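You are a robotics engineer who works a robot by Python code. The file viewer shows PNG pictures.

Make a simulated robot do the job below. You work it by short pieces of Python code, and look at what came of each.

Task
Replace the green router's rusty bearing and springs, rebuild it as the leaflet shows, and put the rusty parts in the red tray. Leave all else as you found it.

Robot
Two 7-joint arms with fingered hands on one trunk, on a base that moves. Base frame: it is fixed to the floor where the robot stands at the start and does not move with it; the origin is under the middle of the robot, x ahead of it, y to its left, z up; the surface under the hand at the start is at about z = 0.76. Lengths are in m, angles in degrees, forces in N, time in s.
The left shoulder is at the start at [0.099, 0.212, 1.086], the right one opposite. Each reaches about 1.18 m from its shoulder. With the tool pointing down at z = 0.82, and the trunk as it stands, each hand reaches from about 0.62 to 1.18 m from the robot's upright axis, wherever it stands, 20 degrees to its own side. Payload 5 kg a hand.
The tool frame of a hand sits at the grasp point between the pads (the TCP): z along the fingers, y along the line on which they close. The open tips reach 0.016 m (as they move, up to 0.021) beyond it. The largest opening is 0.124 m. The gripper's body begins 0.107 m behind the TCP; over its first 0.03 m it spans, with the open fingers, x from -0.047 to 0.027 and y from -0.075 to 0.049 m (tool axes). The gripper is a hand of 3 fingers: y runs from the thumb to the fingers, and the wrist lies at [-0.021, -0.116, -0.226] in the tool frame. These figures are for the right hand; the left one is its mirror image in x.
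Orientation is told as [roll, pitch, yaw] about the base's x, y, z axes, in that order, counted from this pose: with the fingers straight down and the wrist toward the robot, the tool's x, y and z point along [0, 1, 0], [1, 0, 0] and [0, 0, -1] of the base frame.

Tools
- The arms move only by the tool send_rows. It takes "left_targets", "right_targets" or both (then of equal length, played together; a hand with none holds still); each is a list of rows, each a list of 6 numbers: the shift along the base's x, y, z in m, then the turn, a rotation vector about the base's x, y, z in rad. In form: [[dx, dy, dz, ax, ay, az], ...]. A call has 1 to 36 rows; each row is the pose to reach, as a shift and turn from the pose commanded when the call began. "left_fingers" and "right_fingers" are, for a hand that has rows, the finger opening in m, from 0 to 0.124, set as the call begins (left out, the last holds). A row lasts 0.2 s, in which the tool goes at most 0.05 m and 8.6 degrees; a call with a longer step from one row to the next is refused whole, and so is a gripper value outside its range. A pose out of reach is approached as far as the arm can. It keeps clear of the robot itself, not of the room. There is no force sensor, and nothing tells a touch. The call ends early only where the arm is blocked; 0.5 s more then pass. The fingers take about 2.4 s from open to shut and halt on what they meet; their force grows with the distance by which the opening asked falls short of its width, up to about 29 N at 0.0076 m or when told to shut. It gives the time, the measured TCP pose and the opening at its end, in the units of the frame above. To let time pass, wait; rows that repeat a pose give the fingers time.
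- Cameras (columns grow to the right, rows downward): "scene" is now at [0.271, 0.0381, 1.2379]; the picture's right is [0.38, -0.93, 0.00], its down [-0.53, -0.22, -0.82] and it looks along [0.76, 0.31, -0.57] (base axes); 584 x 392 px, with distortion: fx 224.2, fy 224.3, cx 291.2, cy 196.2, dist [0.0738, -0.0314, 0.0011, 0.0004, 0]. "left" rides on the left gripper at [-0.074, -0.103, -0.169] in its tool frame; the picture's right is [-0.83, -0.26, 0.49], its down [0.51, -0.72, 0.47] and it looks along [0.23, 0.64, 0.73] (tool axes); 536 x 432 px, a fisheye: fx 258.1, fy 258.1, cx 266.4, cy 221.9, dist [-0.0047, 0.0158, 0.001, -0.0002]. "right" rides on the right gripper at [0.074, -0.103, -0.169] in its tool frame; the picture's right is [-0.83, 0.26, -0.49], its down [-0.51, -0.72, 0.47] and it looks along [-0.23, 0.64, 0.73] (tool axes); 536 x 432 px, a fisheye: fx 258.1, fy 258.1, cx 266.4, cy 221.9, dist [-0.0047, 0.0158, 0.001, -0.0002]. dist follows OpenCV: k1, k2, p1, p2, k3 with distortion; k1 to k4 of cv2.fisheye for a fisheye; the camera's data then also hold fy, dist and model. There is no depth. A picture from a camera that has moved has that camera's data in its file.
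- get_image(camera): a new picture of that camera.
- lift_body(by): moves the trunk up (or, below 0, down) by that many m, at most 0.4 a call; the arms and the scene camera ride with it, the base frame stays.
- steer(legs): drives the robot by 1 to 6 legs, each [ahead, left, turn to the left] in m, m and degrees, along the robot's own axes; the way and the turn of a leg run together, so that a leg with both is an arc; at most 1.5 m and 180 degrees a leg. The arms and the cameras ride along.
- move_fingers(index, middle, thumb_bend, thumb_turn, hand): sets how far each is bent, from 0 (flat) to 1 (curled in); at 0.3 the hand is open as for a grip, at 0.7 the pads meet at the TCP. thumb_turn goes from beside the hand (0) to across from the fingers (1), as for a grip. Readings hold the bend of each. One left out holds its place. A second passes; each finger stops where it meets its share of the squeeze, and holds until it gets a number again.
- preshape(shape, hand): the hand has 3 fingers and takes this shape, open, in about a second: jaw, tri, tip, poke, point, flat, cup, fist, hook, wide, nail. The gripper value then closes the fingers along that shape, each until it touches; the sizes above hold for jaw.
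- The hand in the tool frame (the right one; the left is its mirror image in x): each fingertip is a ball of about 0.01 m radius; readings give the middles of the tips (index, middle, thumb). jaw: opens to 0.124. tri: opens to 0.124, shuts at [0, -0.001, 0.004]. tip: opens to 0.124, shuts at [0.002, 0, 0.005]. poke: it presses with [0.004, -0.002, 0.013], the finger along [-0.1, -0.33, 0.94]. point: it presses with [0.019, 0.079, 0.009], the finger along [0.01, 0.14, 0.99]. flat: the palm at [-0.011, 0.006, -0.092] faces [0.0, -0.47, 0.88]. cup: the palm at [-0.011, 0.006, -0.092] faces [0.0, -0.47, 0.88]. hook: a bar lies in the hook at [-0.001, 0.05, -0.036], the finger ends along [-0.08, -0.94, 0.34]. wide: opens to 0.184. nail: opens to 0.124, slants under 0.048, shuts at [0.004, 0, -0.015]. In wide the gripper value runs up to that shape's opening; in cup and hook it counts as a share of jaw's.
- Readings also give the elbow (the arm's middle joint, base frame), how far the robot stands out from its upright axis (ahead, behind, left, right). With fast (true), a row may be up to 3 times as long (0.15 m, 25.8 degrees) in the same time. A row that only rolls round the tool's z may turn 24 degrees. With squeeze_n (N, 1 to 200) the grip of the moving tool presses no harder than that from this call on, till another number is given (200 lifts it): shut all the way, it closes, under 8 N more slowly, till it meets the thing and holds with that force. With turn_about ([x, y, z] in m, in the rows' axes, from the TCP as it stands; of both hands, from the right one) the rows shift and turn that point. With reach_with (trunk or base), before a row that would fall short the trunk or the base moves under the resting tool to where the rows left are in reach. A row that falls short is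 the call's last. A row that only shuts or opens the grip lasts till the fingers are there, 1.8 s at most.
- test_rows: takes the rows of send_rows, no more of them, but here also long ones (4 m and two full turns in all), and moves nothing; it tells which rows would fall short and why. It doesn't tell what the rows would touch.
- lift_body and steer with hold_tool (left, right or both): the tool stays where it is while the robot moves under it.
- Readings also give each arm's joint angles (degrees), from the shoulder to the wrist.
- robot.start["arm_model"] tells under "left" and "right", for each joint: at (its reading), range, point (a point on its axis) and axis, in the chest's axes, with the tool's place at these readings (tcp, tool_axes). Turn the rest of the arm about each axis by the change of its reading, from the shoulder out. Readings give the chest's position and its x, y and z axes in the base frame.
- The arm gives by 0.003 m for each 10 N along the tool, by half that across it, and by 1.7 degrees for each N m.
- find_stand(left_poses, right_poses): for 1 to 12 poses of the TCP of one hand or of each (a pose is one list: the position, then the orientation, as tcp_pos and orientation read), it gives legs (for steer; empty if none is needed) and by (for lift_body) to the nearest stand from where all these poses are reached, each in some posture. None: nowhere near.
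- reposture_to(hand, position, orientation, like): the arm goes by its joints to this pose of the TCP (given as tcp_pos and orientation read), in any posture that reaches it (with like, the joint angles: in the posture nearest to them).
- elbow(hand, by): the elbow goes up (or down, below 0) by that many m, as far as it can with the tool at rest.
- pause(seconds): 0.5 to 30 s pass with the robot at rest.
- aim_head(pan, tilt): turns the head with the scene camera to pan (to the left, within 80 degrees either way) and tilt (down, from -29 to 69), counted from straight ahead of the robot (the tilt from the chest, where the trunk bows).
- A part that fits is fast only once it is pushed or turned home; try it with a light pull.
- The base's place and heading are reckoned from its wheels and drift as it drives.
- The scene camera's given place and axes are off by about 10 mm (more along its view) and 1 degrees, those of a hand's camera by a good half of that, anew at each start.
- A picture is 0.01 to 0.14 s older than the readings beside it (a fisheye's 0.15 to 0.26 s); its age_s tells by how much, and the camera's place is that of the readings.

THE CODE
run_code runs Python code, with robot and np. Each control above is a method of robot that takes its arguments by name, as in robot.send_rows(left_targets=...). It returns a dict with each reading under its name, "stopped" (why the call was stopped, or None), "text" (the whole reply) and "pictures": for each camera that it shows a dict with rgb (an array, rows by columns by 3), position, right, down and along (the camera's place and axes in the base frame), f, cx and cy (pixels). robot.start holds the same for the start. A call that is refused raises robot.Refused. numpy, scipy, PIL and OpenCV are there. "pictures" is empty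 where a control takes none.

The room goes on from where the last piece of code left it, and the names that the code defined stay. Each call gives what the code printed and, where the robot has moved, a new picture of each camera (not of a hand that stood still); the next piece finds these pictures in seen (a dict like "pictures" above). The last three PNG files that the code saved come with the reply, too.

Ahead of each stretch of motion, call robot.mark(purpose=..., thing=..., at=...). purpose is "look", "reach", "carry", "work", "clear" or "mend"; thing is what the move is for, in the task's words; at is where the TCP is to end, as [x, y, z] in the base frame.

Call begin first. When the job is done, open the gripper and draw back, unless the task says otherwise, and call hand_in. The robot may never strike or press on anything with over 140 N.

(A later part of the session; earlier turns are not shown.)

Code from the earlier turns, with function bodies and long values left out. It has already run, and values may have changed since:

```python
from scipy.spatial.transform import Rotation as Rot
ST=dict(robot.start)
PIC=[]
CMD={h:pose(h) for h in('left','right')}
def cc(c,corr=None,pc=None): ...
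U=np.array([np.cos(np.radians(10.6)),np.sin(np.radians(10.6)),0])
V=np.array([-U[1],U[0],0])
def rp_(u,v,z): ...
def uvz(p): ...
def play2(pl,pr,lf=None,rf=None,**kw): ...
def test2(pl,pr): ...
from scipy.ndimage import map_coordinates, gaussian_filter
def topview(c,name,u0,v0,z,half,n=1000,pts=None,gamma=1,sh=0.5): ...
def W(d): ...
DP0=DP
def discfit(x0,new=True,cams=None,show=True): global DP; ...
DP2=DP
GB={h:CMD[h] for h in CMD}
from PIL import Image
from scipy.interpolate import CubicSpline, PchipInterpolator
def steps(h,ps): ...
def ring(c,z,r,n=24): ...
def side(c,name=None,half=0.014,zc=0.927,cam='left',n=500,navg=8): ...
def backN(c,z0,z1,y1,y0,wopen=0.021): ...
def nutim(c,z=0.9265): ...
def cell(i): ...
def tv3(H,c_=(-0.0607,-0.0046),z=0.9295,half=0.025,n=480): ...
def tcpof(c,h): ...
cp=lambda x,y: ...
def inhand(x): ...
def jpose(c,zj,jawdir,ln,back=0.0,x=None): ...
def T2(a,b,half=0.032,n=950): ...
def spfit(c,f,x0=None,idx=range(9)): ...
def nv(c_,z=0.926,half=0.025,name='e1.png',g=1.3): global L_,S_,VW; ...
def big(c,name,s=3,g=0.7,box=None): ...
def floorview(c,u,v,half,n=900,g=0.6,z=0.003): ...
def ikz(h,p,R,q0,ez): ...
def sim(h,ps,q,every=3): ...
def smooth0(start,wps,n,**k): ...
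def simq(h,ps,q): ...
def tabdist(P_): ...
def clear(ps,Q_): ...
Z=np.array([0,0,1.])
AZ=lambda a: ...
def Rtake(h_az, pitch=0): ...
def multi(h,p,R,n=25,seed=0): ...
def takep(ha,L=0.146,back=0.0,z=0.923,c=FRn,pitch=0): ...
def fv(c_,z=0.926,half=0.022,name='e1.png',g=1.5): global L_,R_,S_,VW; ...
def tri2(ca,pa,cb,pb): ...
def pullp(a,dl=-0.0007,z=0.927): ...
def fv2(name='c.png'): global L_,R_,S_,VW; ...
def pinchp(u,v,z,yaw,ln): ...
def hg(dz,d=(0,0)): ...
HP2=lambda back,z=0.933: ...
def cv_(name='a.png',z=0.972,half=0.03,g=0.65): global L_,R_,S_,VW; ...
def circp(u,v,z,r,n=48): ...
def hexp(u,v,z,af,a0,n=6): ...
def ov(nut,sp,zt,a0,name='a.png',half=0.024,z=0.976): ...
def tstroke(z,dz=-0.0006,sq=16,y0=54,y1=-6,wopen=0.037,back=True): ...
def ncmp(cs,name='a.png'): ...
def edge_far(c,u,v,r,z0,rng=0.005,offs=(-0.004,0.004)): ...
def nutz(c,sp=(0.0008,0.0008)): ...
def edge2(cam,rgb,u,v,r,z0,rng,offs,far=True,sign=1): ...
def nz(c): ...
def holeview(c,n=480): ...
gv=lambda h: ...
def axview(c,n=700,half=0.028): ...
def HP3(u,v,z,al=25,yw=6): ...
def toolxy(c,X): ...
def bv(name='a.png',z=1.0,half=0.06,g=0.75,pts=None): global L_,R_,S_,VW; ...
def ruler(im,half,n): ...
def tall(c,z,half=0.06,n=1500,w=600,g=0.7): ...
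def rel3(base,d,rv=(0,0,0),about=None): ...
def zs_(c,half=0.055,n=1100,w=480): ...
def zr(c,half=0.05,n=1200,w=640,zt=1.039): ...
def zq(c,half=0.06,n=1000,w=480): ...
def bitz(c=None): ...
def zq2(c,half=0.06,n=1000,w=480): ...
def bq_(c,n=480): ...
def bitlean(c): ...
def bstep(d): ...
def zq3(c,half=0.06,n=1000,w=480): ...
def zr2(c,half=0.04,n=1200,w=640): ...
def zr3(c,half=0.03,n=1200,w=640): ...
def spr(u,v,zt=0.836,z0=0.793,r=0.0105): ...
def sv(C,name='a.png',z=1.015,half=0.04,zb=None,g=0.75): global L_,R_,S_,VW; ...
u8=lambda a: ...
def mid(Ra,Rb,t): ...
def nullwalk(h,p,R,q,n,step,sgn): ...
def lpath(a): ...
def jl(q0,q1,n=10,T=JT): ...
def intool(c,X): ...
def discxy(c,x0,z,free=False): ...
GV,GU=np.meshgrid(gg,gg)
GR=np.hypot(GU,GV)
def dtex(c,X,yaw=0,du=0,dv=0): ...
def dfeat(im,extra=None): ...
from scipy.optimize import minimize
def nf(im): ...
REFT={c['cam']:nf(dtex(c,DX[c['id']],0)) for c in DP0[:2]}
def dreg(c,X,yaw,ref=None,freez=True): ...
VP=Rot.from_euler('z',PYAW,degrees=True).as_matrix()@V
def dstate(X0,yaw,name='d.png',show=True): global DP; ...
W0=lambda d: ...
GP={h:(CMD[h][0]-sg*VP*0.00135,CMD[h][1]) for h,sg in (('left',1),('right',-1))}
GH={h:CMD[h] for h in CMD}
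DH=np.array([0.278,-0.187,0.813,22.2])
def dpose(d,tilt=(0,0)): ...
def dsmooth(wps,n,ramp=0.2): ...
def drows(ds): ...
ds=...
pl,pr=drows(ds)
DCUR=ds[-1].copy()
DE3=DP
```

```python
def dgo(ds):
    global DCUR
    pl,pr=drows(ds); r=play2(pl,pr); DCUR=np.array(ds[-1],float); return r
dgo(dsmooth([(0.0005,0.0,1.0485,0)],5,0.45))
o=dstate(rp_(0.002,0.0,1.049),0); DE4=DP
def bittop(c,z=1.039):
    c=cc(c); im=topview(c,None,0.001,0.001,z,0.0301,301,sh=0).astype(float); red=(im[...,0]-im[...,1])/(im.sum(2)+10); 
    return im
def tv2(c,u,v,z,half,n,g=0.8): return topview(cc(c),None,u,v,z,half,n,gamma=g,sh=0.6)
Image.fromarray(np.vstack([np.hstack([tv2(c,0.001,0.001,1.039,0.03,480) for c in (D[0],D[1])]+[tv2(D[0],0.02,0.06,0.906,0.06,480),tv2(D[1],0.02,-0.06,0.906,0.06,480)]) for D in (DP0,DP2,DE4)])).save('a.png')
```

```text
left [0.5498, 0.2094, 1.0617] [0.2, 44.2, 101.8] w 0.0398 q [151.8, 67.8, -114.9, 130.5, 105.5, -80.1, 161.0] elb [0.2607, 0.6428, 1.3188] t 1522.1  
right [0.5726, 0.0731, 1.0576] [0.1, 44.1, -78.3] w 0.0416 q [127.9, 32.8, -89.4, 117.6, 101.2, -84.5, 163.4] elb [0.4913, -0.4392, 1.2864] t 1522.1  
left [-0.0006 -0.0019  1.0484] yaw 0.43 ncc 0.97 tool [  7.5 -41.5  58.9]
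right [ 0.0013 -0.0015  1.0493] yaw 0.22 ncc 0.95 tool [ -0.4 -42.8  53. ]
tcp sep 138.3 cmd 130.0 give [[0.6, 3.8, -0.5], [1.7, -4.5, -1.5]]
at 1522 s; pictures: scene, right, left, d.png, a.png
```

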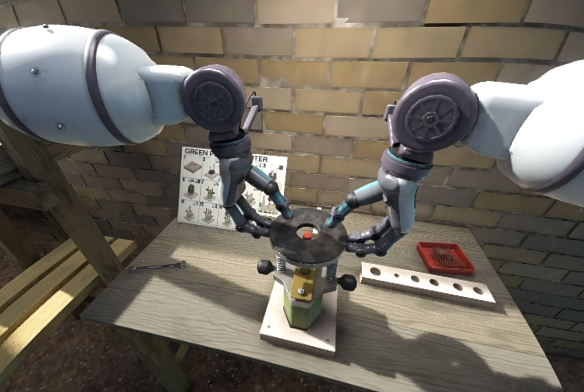

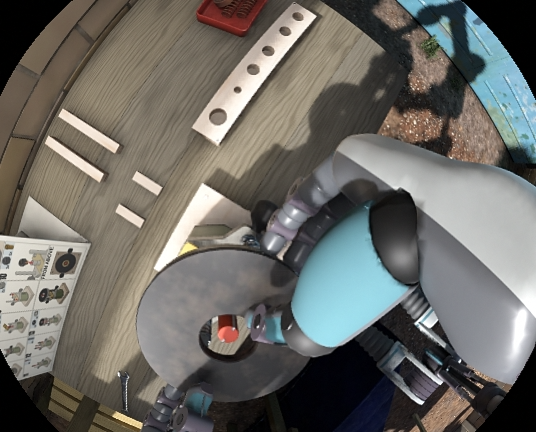

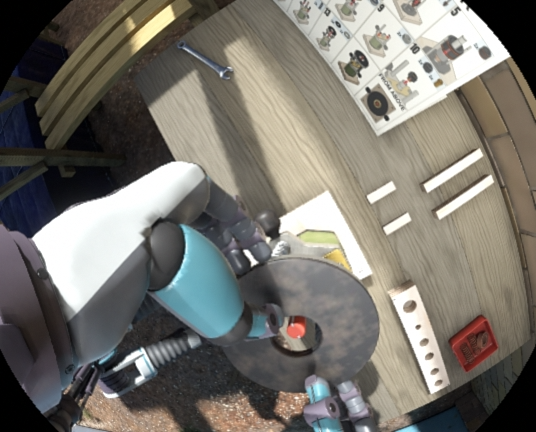

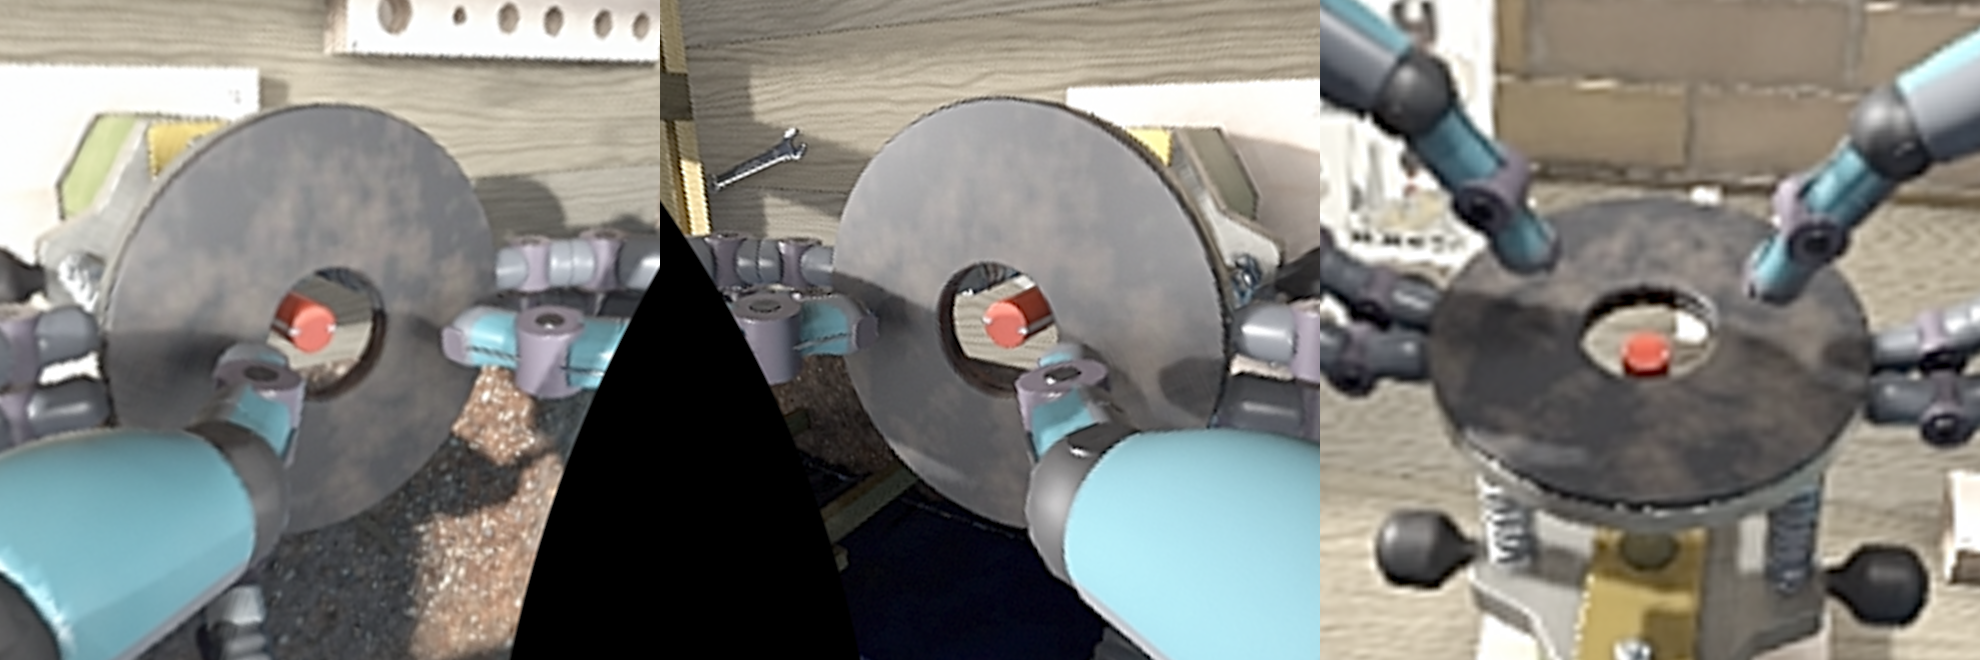

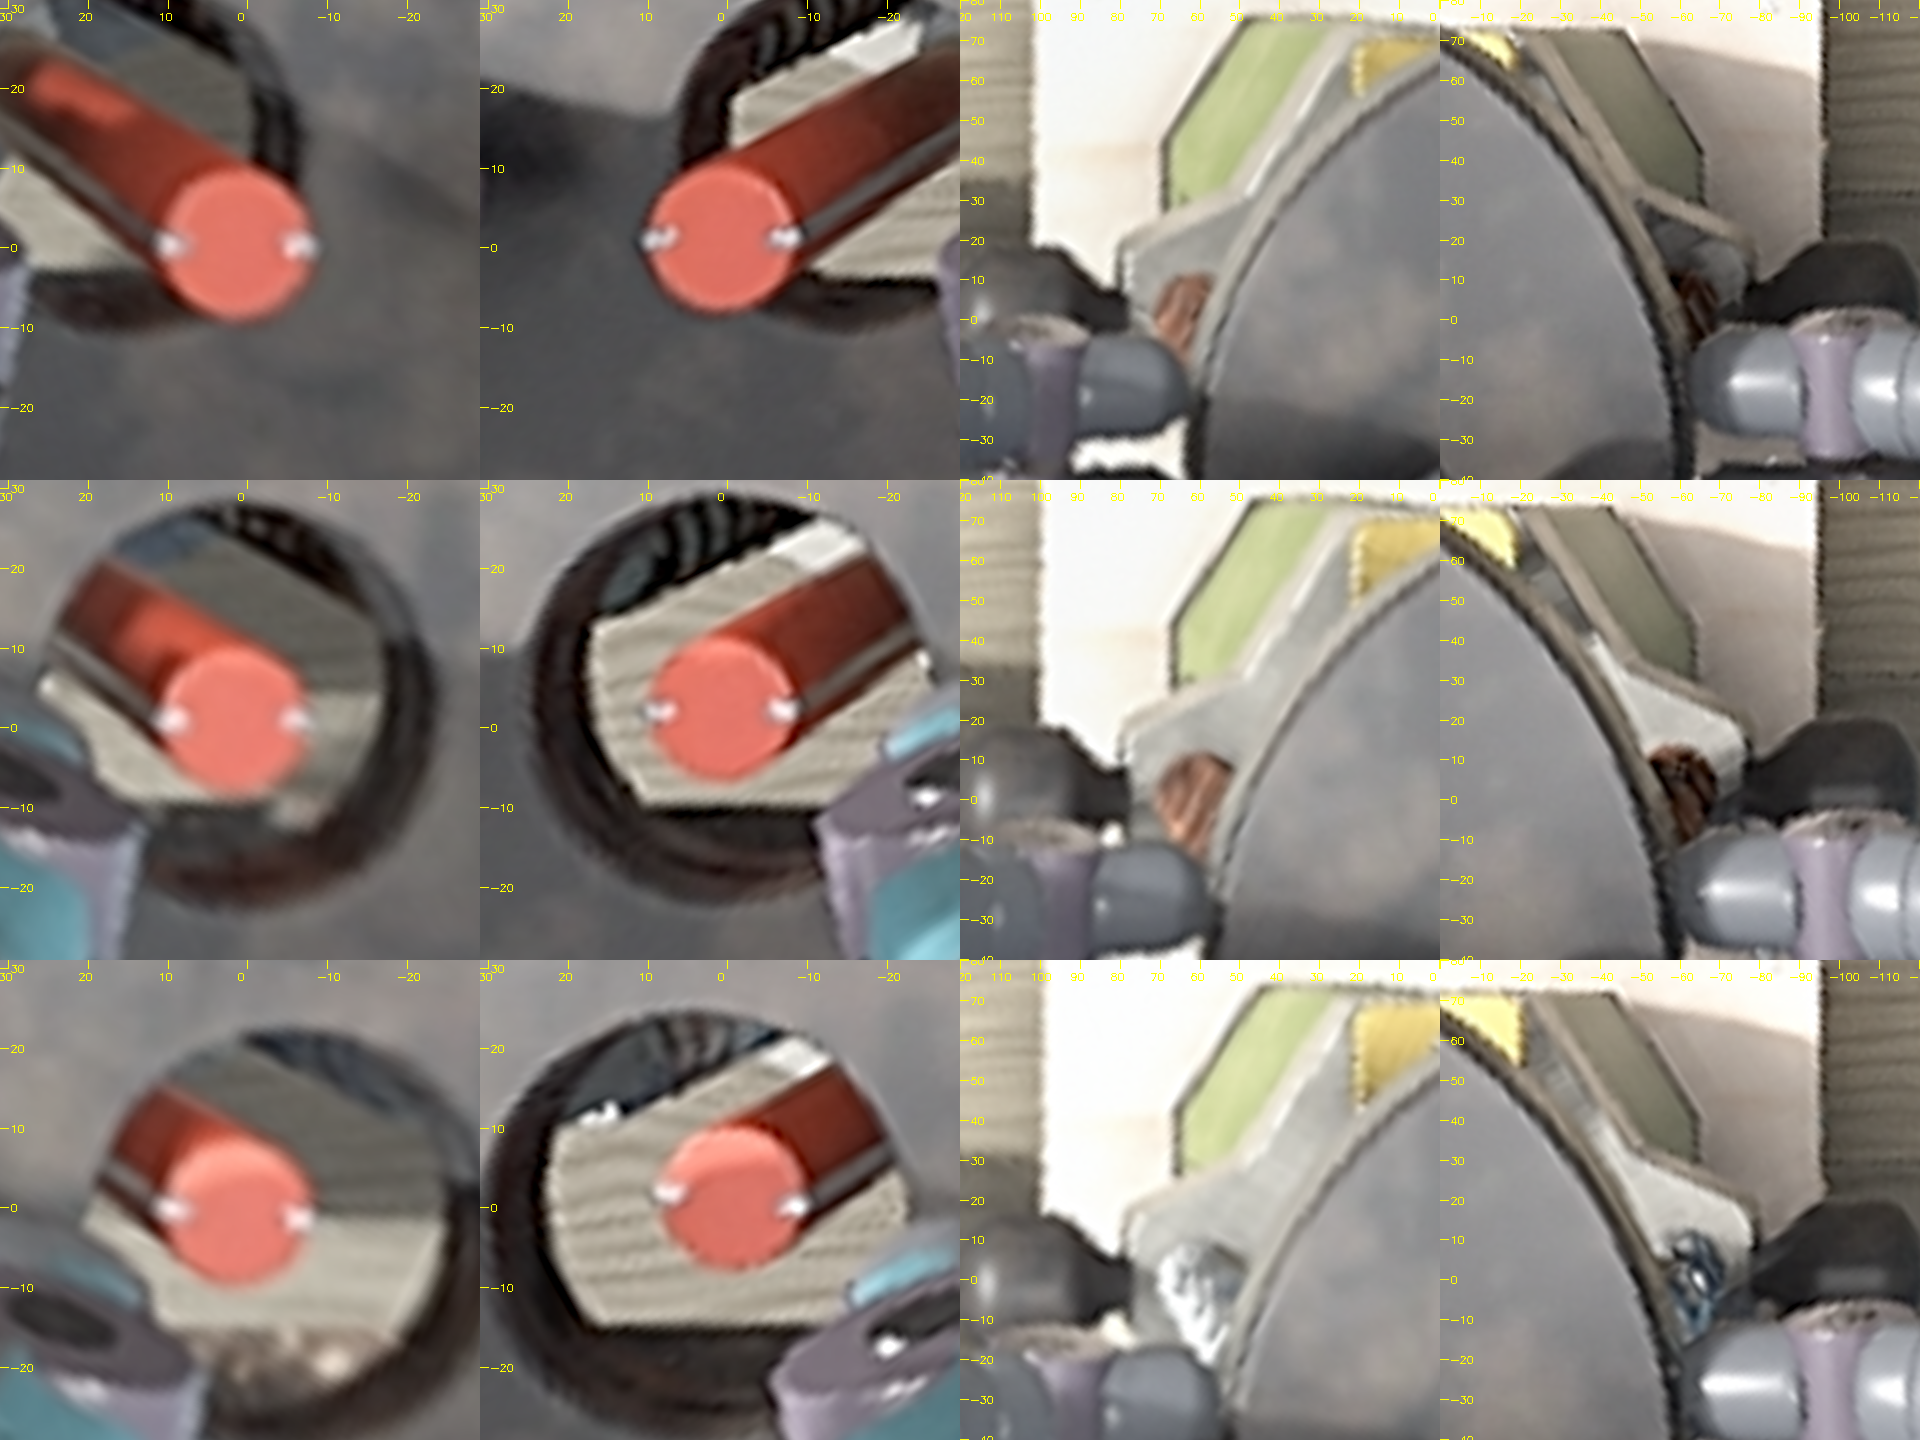

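```python
for D,z in ((DP0,1.015),(DP2,1.039),(DE3,1.069),(DE4,1.049)):
    x=discfit(rp_(0.001,0,z),False,D,show=False)
    print([ (np.array(D[0]['st'][h+'_tcp_pos'])[2]) for h in ('left','right')])
def dreg6(c,X,yaw):
    fr,wr=REFT[c['cam']]; cam=cc(c); f,w=nf(dtex(c,X,yaw)); a=np.radians(yaw); cp=cam['position']
    Rz=lambda t: np.array([[np.cos(t),-np.sin(t)],[np.sin(t),np.cos(t)]])
    def cost(x):
        t=a+np.radians(x[0]); u=GU*np.cos(t)-GV*np.sin(t); v=GU*np.sin(t)+GV*np.cos(t)
        P=X+W(x[1:4]/1000)+u[...,None]*U+v[...,None]*V+(np.radians(x[4])*v-np.radians(x[5])*u)[...,None]*Z
        Q=cp+(P-cp)*((X[2]-cp[2])/(P[...,2]-cp[2]))[...,None]-X; uu,vv=Q@U,Q@V; u2=uu*np.cos(a)+vv*np.sin(a); v2=-uu*np.sin(a)+vv*np.cos(a)
        ij=[(0.08-u2)*1000,(0.08-v2)*1000]; g=map_coordinates(f,ij,order=1); m=(map_coordinates(w,ij,order=1)>0.99)*wr*(GR<0.073)
        return -(g*fr*m).sum()/np.sqrt((g*g*m).sum()*(fr*fr*m).sum())
    s=minimize(cost,np.zeros(6),method='Nelder-Mead',options=dict(initial_simplex=np.vstack([np.zeros(6),np.eye(6)*1.0]),xatol=0.01,fatol=1e-6,maxiter=1500)); return s.x.round(2),round(-s.fun,3)
for nm,D,z in (('DP2',DP2,1.039),('DE3',DE3,1.069),('DE4',DE4,1.049)):
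    for c in D[:2]:
        X,y,q=dreg(c,rp_(0.002,0,z),0); print(nm,c['cam'],round(y,2),dreg6(c,X,y))
```

```text
n 202 med 0.23
disc [ 0.0017 -0.0002  1.0149] tilt about U,V deg [ 0.5 -0.3]
[np.float64(1.0226), np.float64(1.0221)]
n 193 med 0.23
disc [0.0035 0.0003 1.0385] tilt about U,V deg [0.9 1.4]
[np.float64(1.048), np.float64(1.0468)]
n 207 med 0.29
disc [0.0041 0.0014 1.0697] tilt about U,V deg [0.3 0.5]
[np.float64(1.0799), np.float64(1.0806)]
n 216 med 0.36
disc [ 0.0017 -0.0009  1.049 ] tilt about U,V deg [0.1 1.2]
[np.float64(1.0617), np.float64(1.0576)]
DP2 left 0.51 (array([-0.55, -0.1 , -0.74, -0.85,  0.25,  1.72]), np.float64(0.982))
DP2 right -0.36 (array([ 0.2 , -0.26,  0.41, -0.87,  0.45,  1.01]), np.float64(0.976))
DE3 left 0.06 (array([-0.07, -0.02,  0.09,  0.22,  0.13,  0.26]), np.float64(0.974))
DE3 right -0.16 (array([ 0.03,  0.02, -0.01, -0.09, -0.09,  0.37]), np.float64(0.959))
DE4 left 0.43 (array([-0.18,  0.07,  0.01,  0.15,  0.18,  0.42]), np.float64(0.969))
DE4 right 0.22 (array([-0.06, -0.3 ,  0.64, -1.34,  0.86,  0.4 ]), np.float64(0.954))
at 1522 s; pictures: none, as the robot has not moved
```

```python
robot.mark(purpose='carry',thing='router base',at=[float(x) for x in dpose((0.0019,0.0012,1.0145,-0.25))['right'][0]])
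dgo([(0.0012,0.0006,1.0477,-0.12),(0.0019,0.0012,1.046,-0.25),(0.0019,0.0012,1.0435,-0.25),(0.0019,0.0012,1.041,-0.25),(0.0019,0.0012,1.0388,-0.25),(0.0019,0.0012,1.0372,-0.25)])
o=dstate(rp_(0.002,0.0,1.039),0); DE5=DP
x=discfit(rp_(0.002,0,1.039),False,show=False)
for c in DP[:2]: X,y=o[c['cam']]; print(dreg6(c,X,y))
Image.fromarray(np.vstack([np.hstack([tv2(c,0.001,0.001,1.039,0.03,480) for c in (D[0],D[1])]+[tv2(D[0],0.02,0.06,0.906,0.06,480),tv2(D[1],0.02,-0.06,0.906,0.06,480)]) for D in (DP2,DE5)])).save('a.png')
```

```text
left [0.5521, 0.2114, 1.0505] [0.2, 44.3, 101.1] w 0.0398 q [150.5, 68.1, -115.2, 130.5, 104.2, -79.2, 160.1] elb [0.2608, 0.6463, 1.316] t 1523.8  
right [0.5738, 0.0744, 1.0492] [0.2, 44.2, -78.4] w 0.042 q [127.1, 32.7, -89.8, 117.7, 100.3, -84.0, 163.5] elb [0.4949, -0.4417, 1.2797] t 1523.8  
left [0.0025 0.0002 1.0408] yaw 0.25 ncc 0.97 tool [  6.1 -43.5  56.1]
right [0.0029 0.0007 1.04  ] yaw -0.26 ncc 0.96 tool [ -0.4 -42.8  54.6]
tcp sep 138.7 cmd 130.0 give [[1.5, 4.2, -0.4], [2.0, -4.6, 1.4]]
n 214 med 0.25
disc [0.0027 0.0007 1.0394] tilt about U,V deg [0.3 0.7]
(array([-0.23, -0.3 , -0.58, -0.88, -0.32,  0.71]), np.float64(0.971))
(array([ 0.18, -0.01,  0.18, -0.39, -0.1 ,  0.74]), np.float64(0.961))
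at 1524 s; pictures: scene, right, left, d.png, a.png
```

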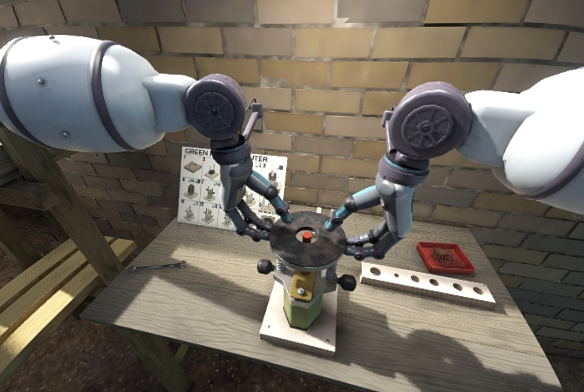

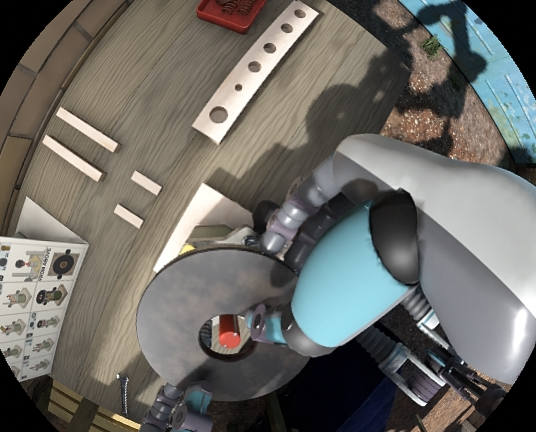

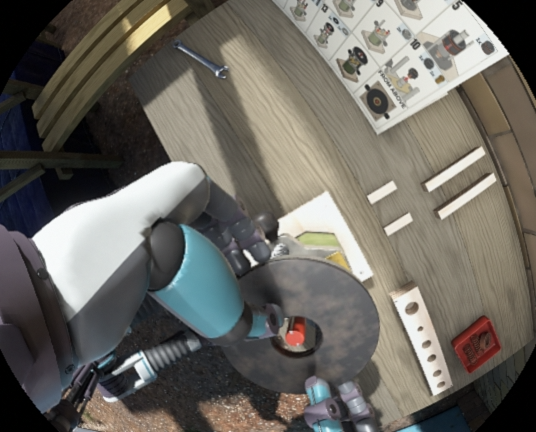

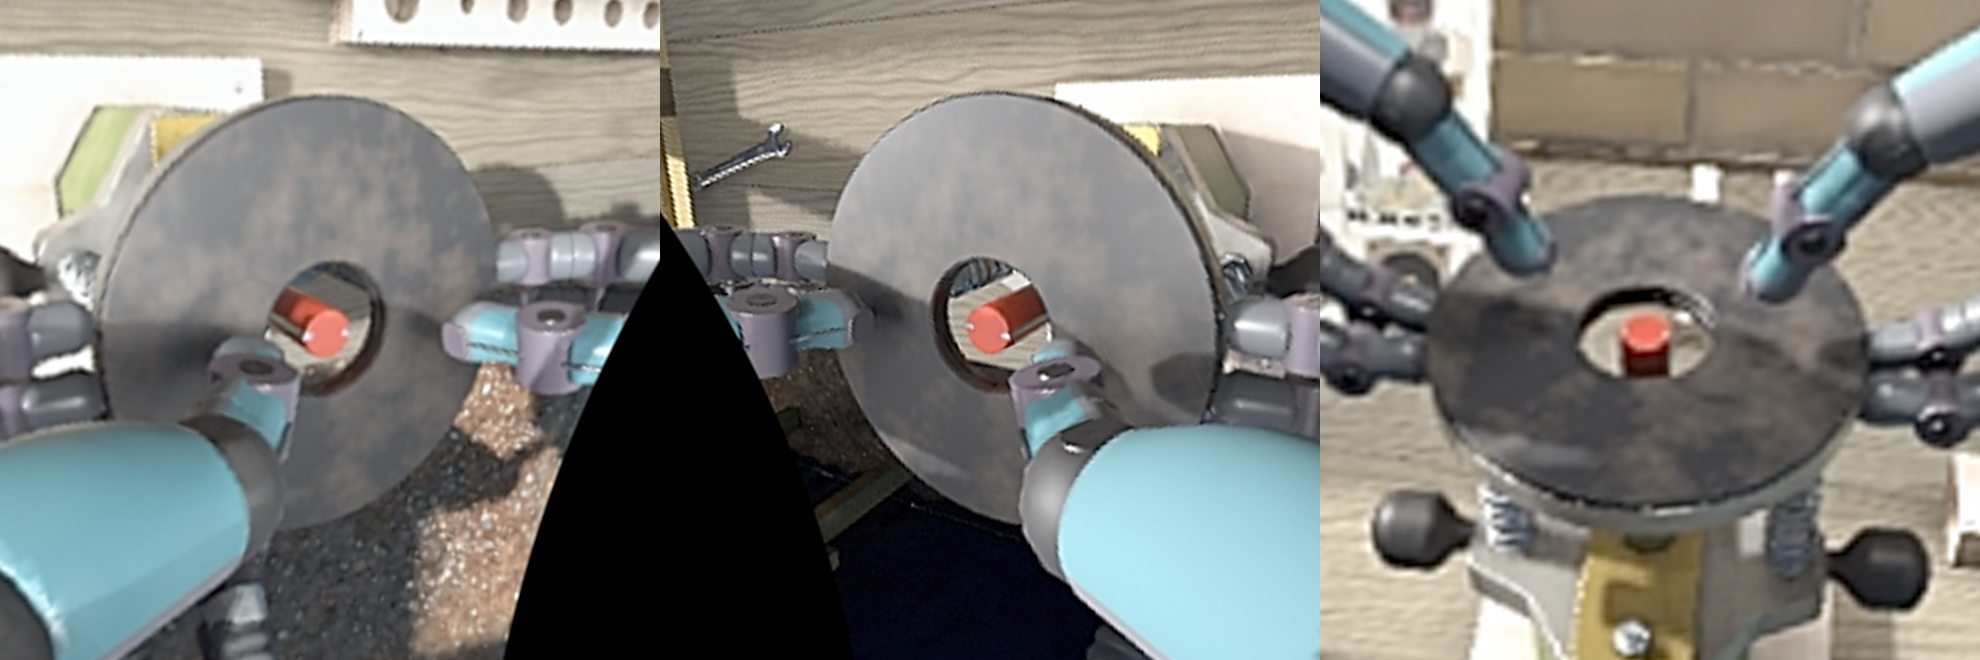

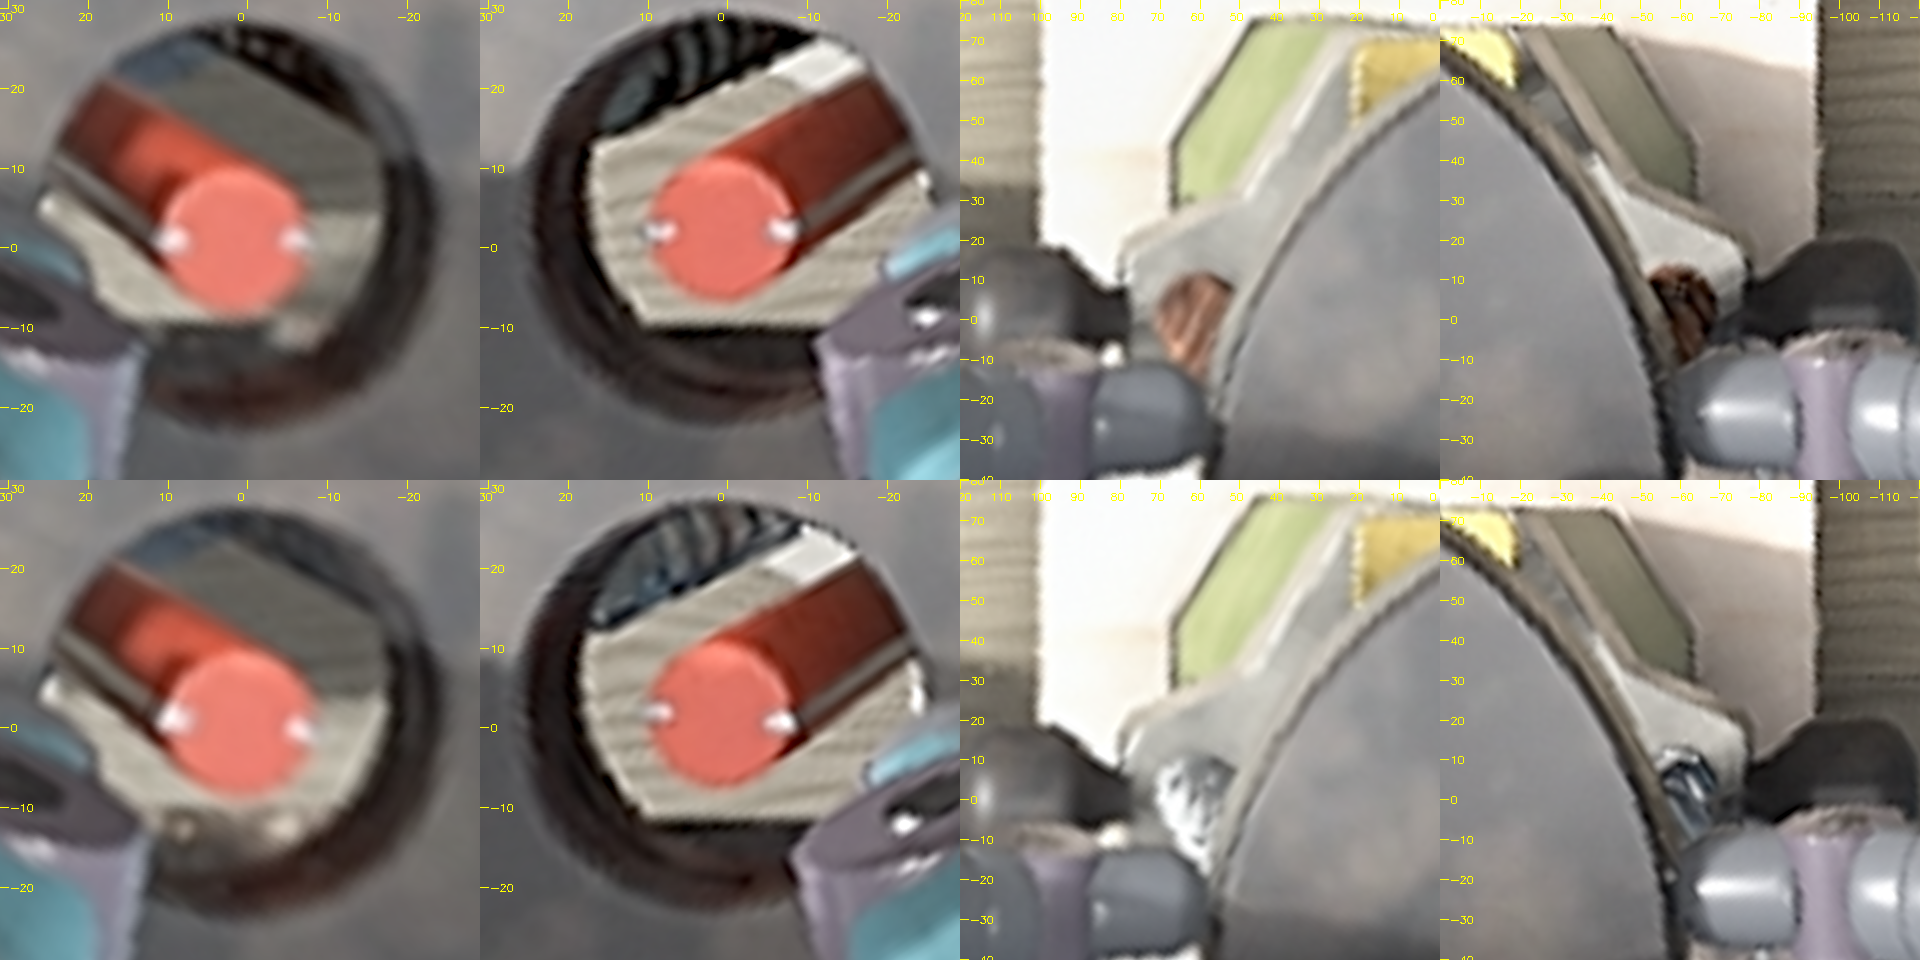

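```python
dgo(dsmooth([(0.0016,0.0011,1.0255,-0.25)],5,0.4))
o=dstate(rp_(0.002,0.0,1.027),0); DE6=DP
x=discfit(rp_(0.002,0,1.027),False,show=False)
```

```text
left [0.5515, 0.2121, 1.0388] [0.3, 44.6, 101.1] w 0.0409 q [149.3, 68.2, -115.5, 130.8, 102.9, -78.3, 160.4] elb [0.2639, 0.6413, 1.3134] t 1525.4  
right [0.5743, 0.0738, 1.0376] [0.2, 44.1, -78.4] w 0.0414 q [126.2, 32.7, -90.3, 117.9, 99.1, -83.5, 163.6] elb [0.4942, -0.4398, 1.2749] t 1525.4  
left [0.0017 0.0007 1.0282] yaw 0.11 ncc 0.97 tool [  6.4 -42.9  57.2]
right [0.0024 0.0008 1.0295] yaw -0.57 ncc 0.96 tool [ -1.3 -44.3  54.2]
tcp sep 140.2 cmd 130.0 give [[1.3, 5.1, -0.4], [2.7, -5.2, 1.5]]
n 201 med 0.16
disc [0.0018 0.0009 1.0287] tilt about U,V deg [0.5 0.9]
at 1525 s; pictures: scene, right, left, d.png
```

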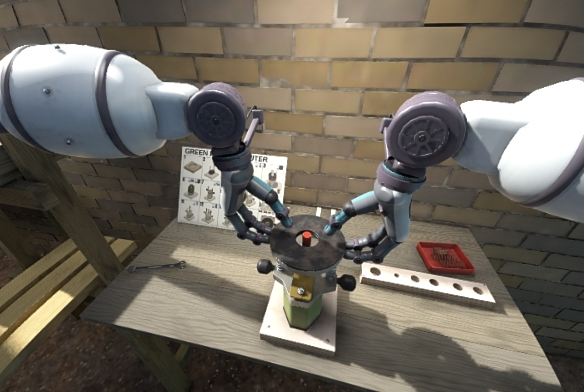

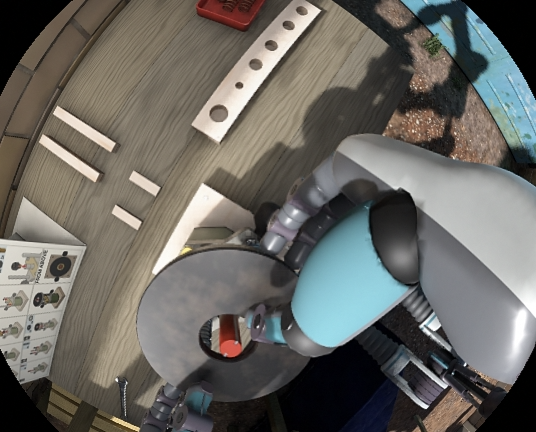

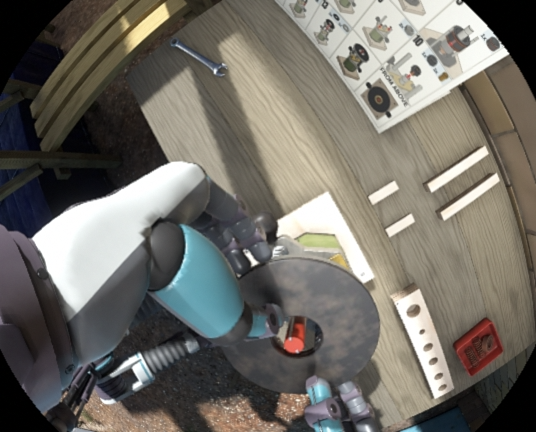

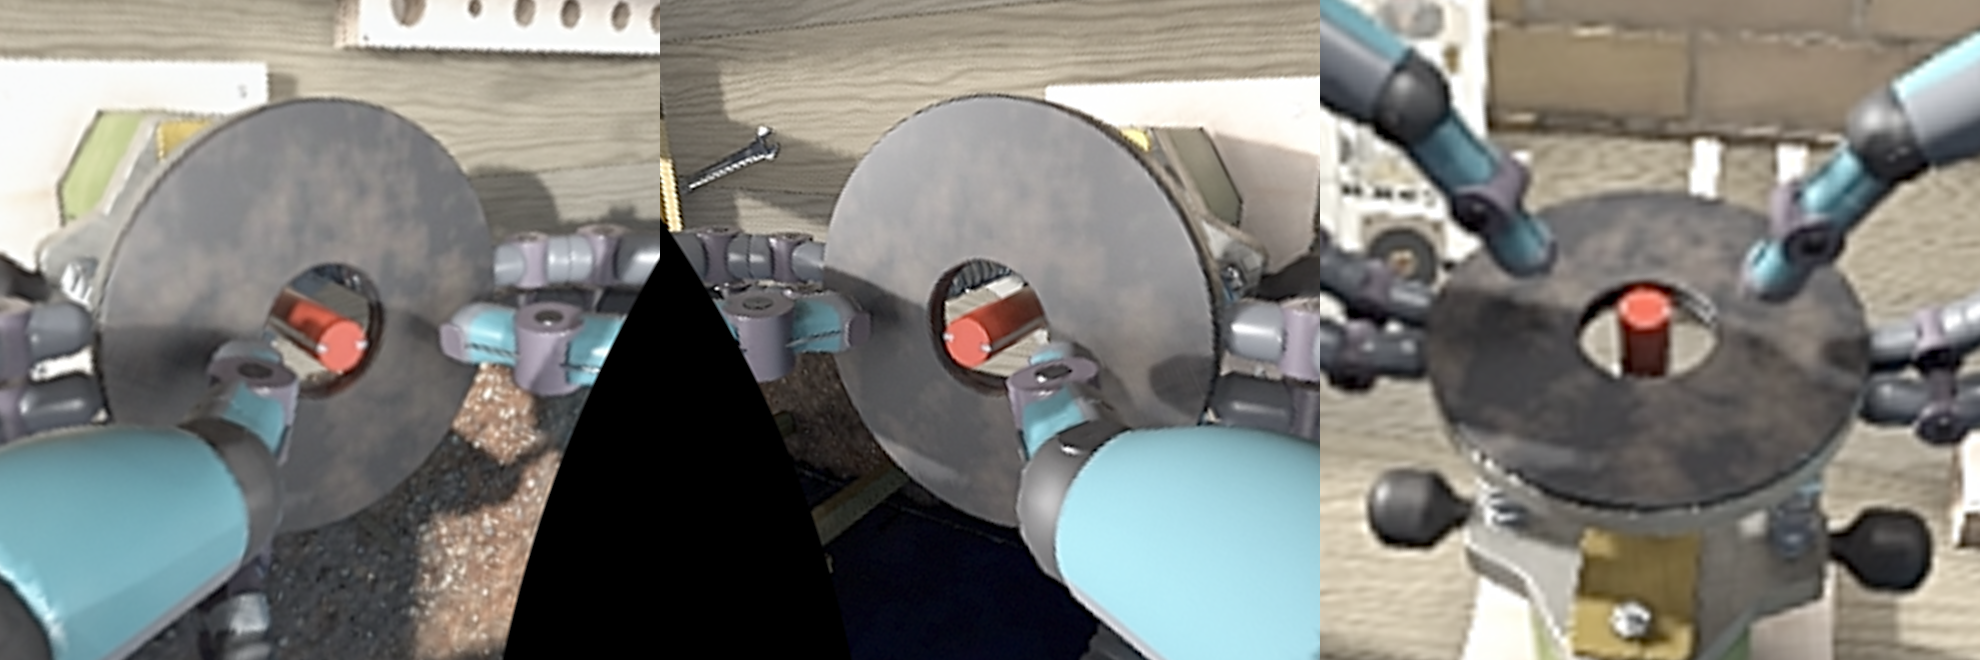

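```python
dgo(dsmooth([(0.0015,0.0009,1.0098,-0.15)],6,0.4))
o=dstate(rp_(0.002,0.0,1.015),0); DE7=DP
x=discfit(rp_(0.002,0,1.015),False,show=False)
Image.fromarray(np.vstack([np.hstack([tv2(c,0.001,0.001,1.039,0.045,640) for c in D[:2]]) for D in (DP0,DE7)])).save('a.png')
```

```text
left [0.5495, 0.2121, 1.0248] [0.0, 44.3, 101.2] w 0.0409 q [147.9, 68.4, -116.0, 131.2, 101.2, -77.3, 160.7] elb [0.2672, 0.6449, 1.3016] t 1527.1  
right [0.5746, 0.0736, 1.0217] [0.3, 44.1, -78.4] w 0.0405 q [125.1, 32.8, -91.0, 118.1, 97.6, -82.8, 163.7] elb [0.4949, -0.4423, 1.2645] t 1527.1  
left [0.0005 0.0012 1.0145] yaw -0.02 ncc 0.98 tool [  6.  -43.2  56.6]
right [ 0.0013 -0.0002  1.014 ] yaw 0.08 ncc 0.97 tool [ -2.8 -44.1  53.5]
tcp sep 140.8 cmd 130.0 give [[-0.4, 5.6, 1.3], [3.0, -5.3, 1.3]]
n 212 med 0.27
disc [0.0017 0.0012 1.0137] tilt about U,V deg [-0.5  0.9]
at 1527 s; pictures: scene, right, left, d.png, a.png
```

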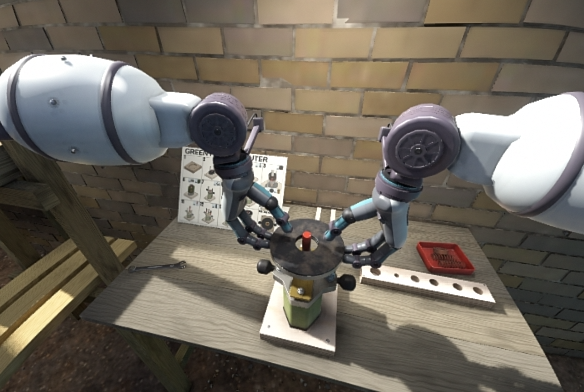

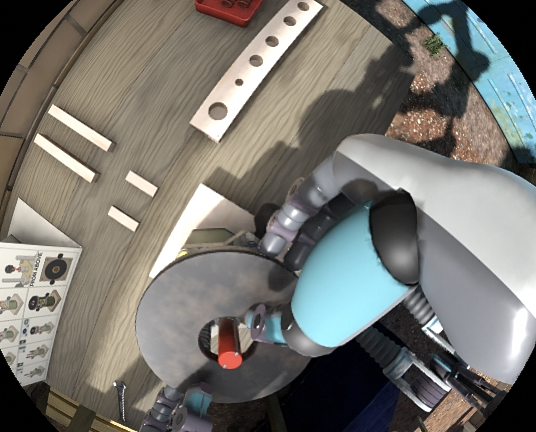

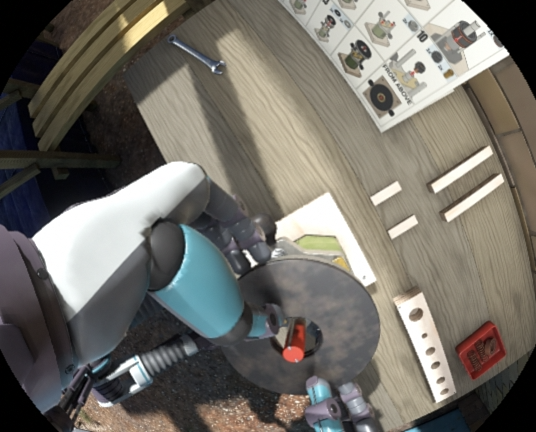

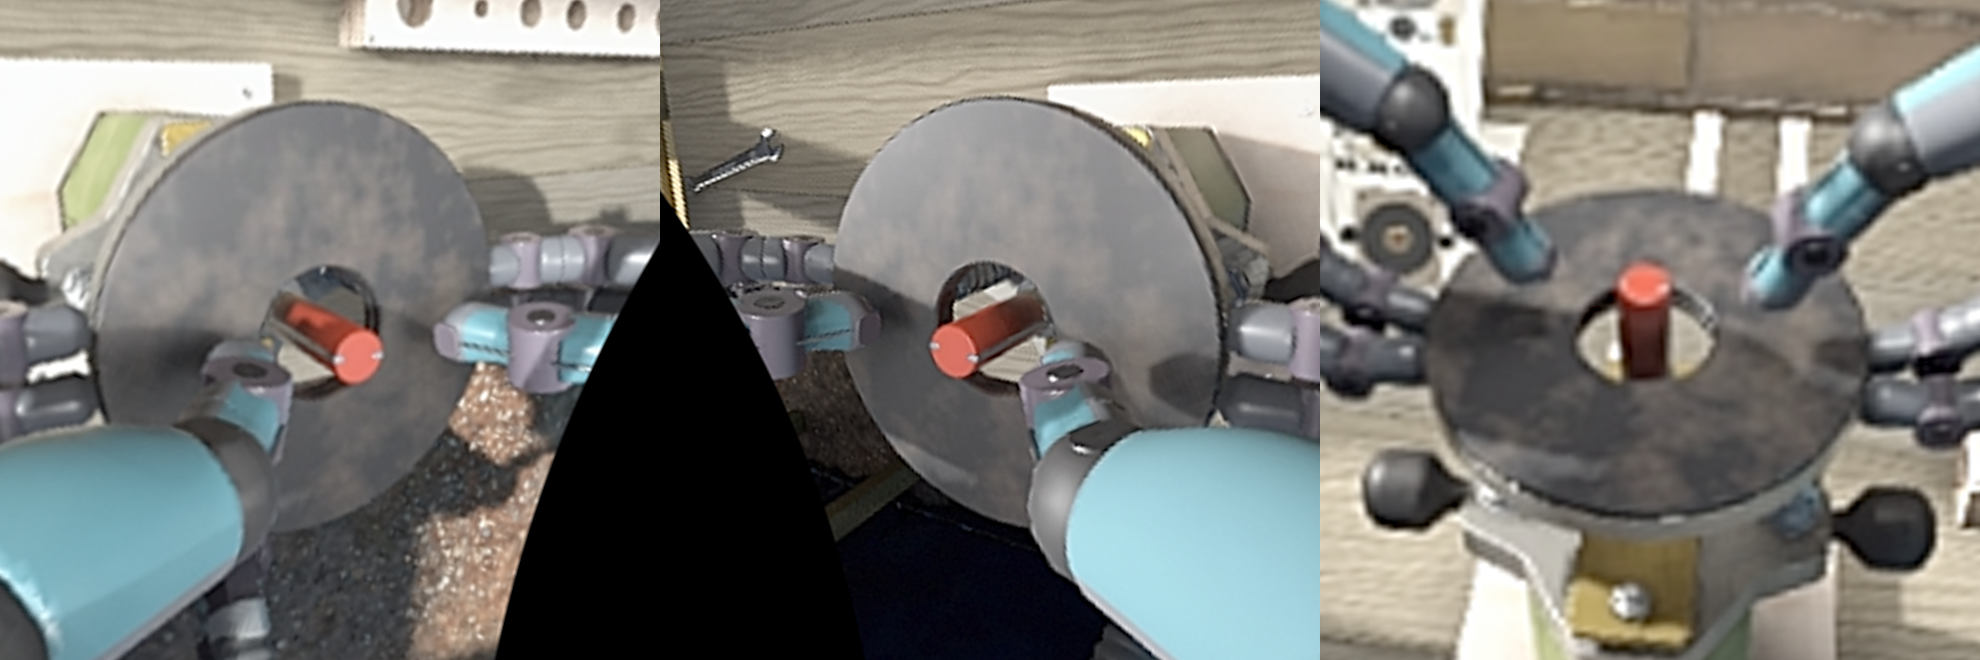

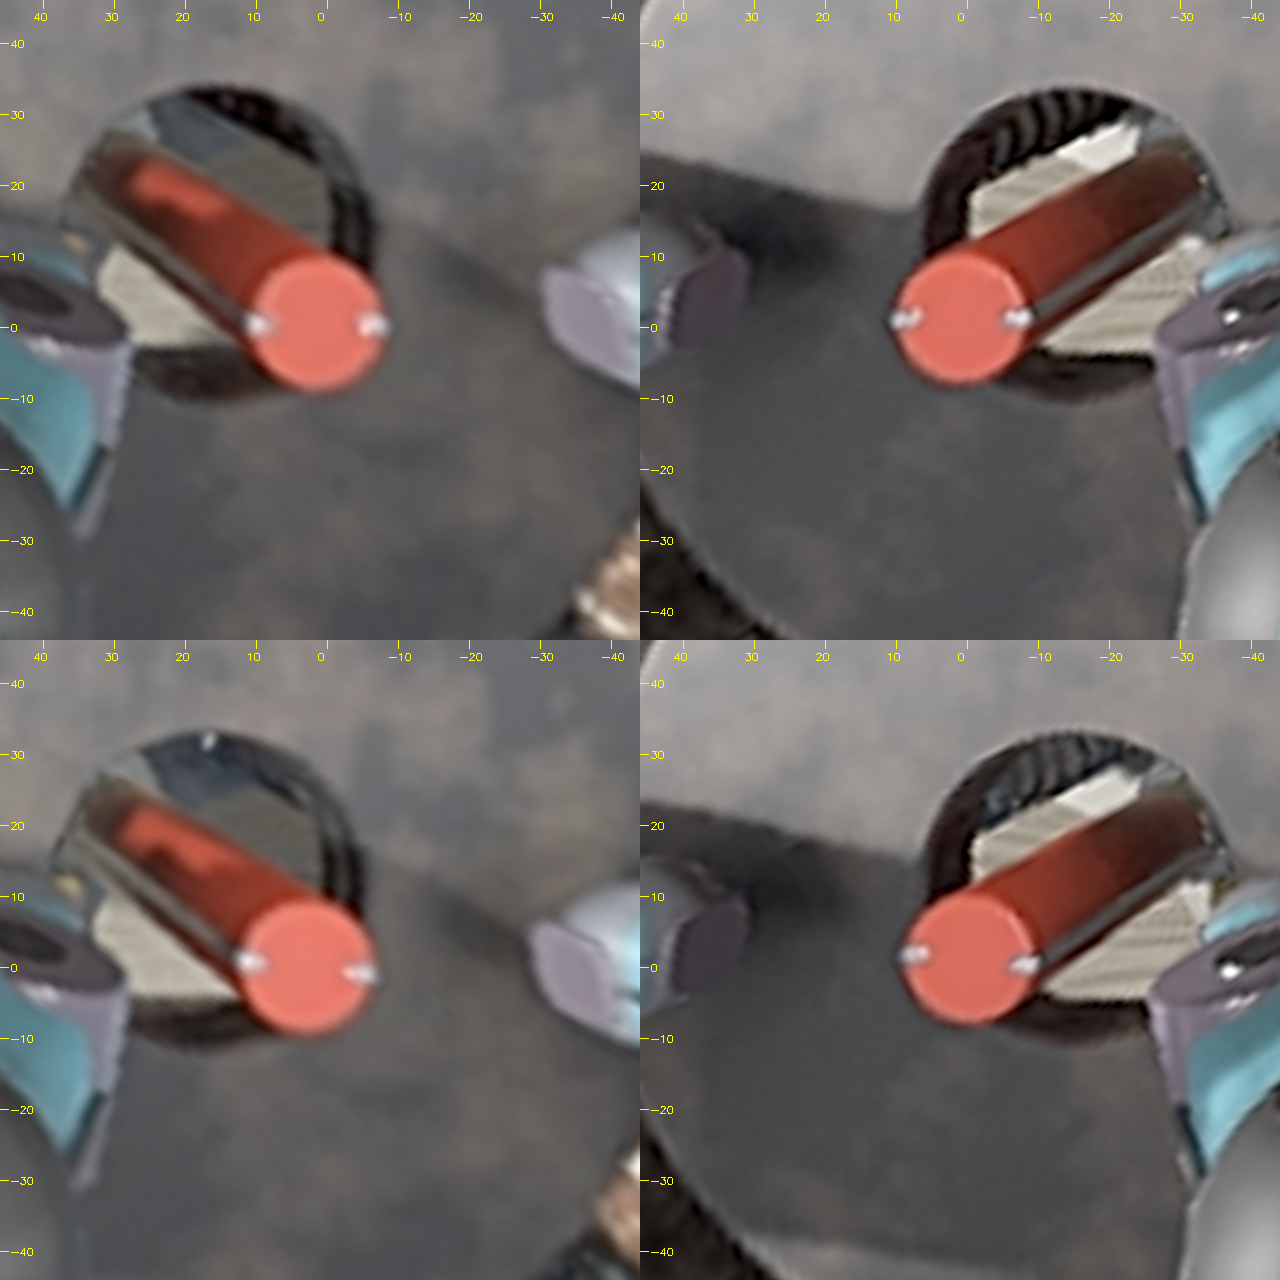

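```python
B={h:CMD[h] for h in CMD}
robot.mark(purpose='clear',thing='router base',at=[float(x) for x in B['right'][0]-V*0.13+[0,0,0.05]])
play2(*[[(B[h][0]+sg*V*d+[0,0,z],B[h][1]) for d,z in ((0.0015,0),(0.0045,0),(0.008,0.0003),(0.0125,0.001),(0.018,0.003),(0.023,0.006))] for h,sg in (('left',1),('right',-1))])
o=dstate(rp_(0.002,0.0,1.015),0); DE8=DP
x=discfit(rp_(0.002,0,1.015),False,show=False)
for c in DP[:2]: X,y=o[c['cam']]; print(dreg6(c,X,y))
for c in (PIC[23],PIC[24]): X,y,q=dreg(c,rp_(0.002,0,1.015),0); print('start',uvz(X).round(4),round(y,2),dreg6(c,X,y))
Image.fromarray(np.vstack([np.hstack([tv2(c,0.001,0.001,1.039,0.045,640) for c in D[:2]]) for D in ((PIC[23],PIC[24]),DE8)])).save('a.png')
```

```text
left [0.5462, 0.2281, 1.0304] [0.0, 45.2, 101.0] w 0.0398 q [149.4, 71.1, -116.9, 131.2, 101.8, -77.9, 158.0] elb [0.2435, 0.6534, 1.2988] t 1528.8  
right [0.5762, 0.0559, 1.0271] [0.3, 45.0, -78.2] w 0.0411 q [124.8, 35.3, -90.3, 118.8, 98.2, -82.8, 161.8] elb [0.4859, -0.4567, 1.2623] t 1528.8  
left [0.0032 0.0021 1.0156] yaw 0.16 ncc 0.94 tool [  2.9 -50.1  71.4]
right [ 0.0017 -0.0014  1.0152] yaw 0.16 ncc 0.94 tool [ -0.1 -51.9  68.7]
tcp sep 174.8 cmd 175.9 give [[-0.7, -1.0, 0.9], [1.3, 0.1, 0.7]]
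n 227 med 0.34
disc [ 0.0018 -0.0009  1.0141] tilt about U,V deg [ 0.9 -0.1]
(array([ 0.19, -0.07,  0.03,  0.06,  0.06, -0.23]), np.float64(0.938))
(array([ 0.07, -0.13, -0.  , -0.17,  0.34,  0.01]), np.float64(0.936))
start [ 0.0017 -0.0002  1.0146] 0.15 (array([ 0.1 ,  0.14,  0.33,  0.36, -0.05, -0.47]), np.float64(0.93))
start [0.0013 0.0001 1.0159] 0.35 (array([-0.32,  0.04,  0.14, -0.1 ,  0.15, -0.2 ]), np.float64(0.943))
at 1529 s; pictures: scene, right, left, d.png, a.png
```

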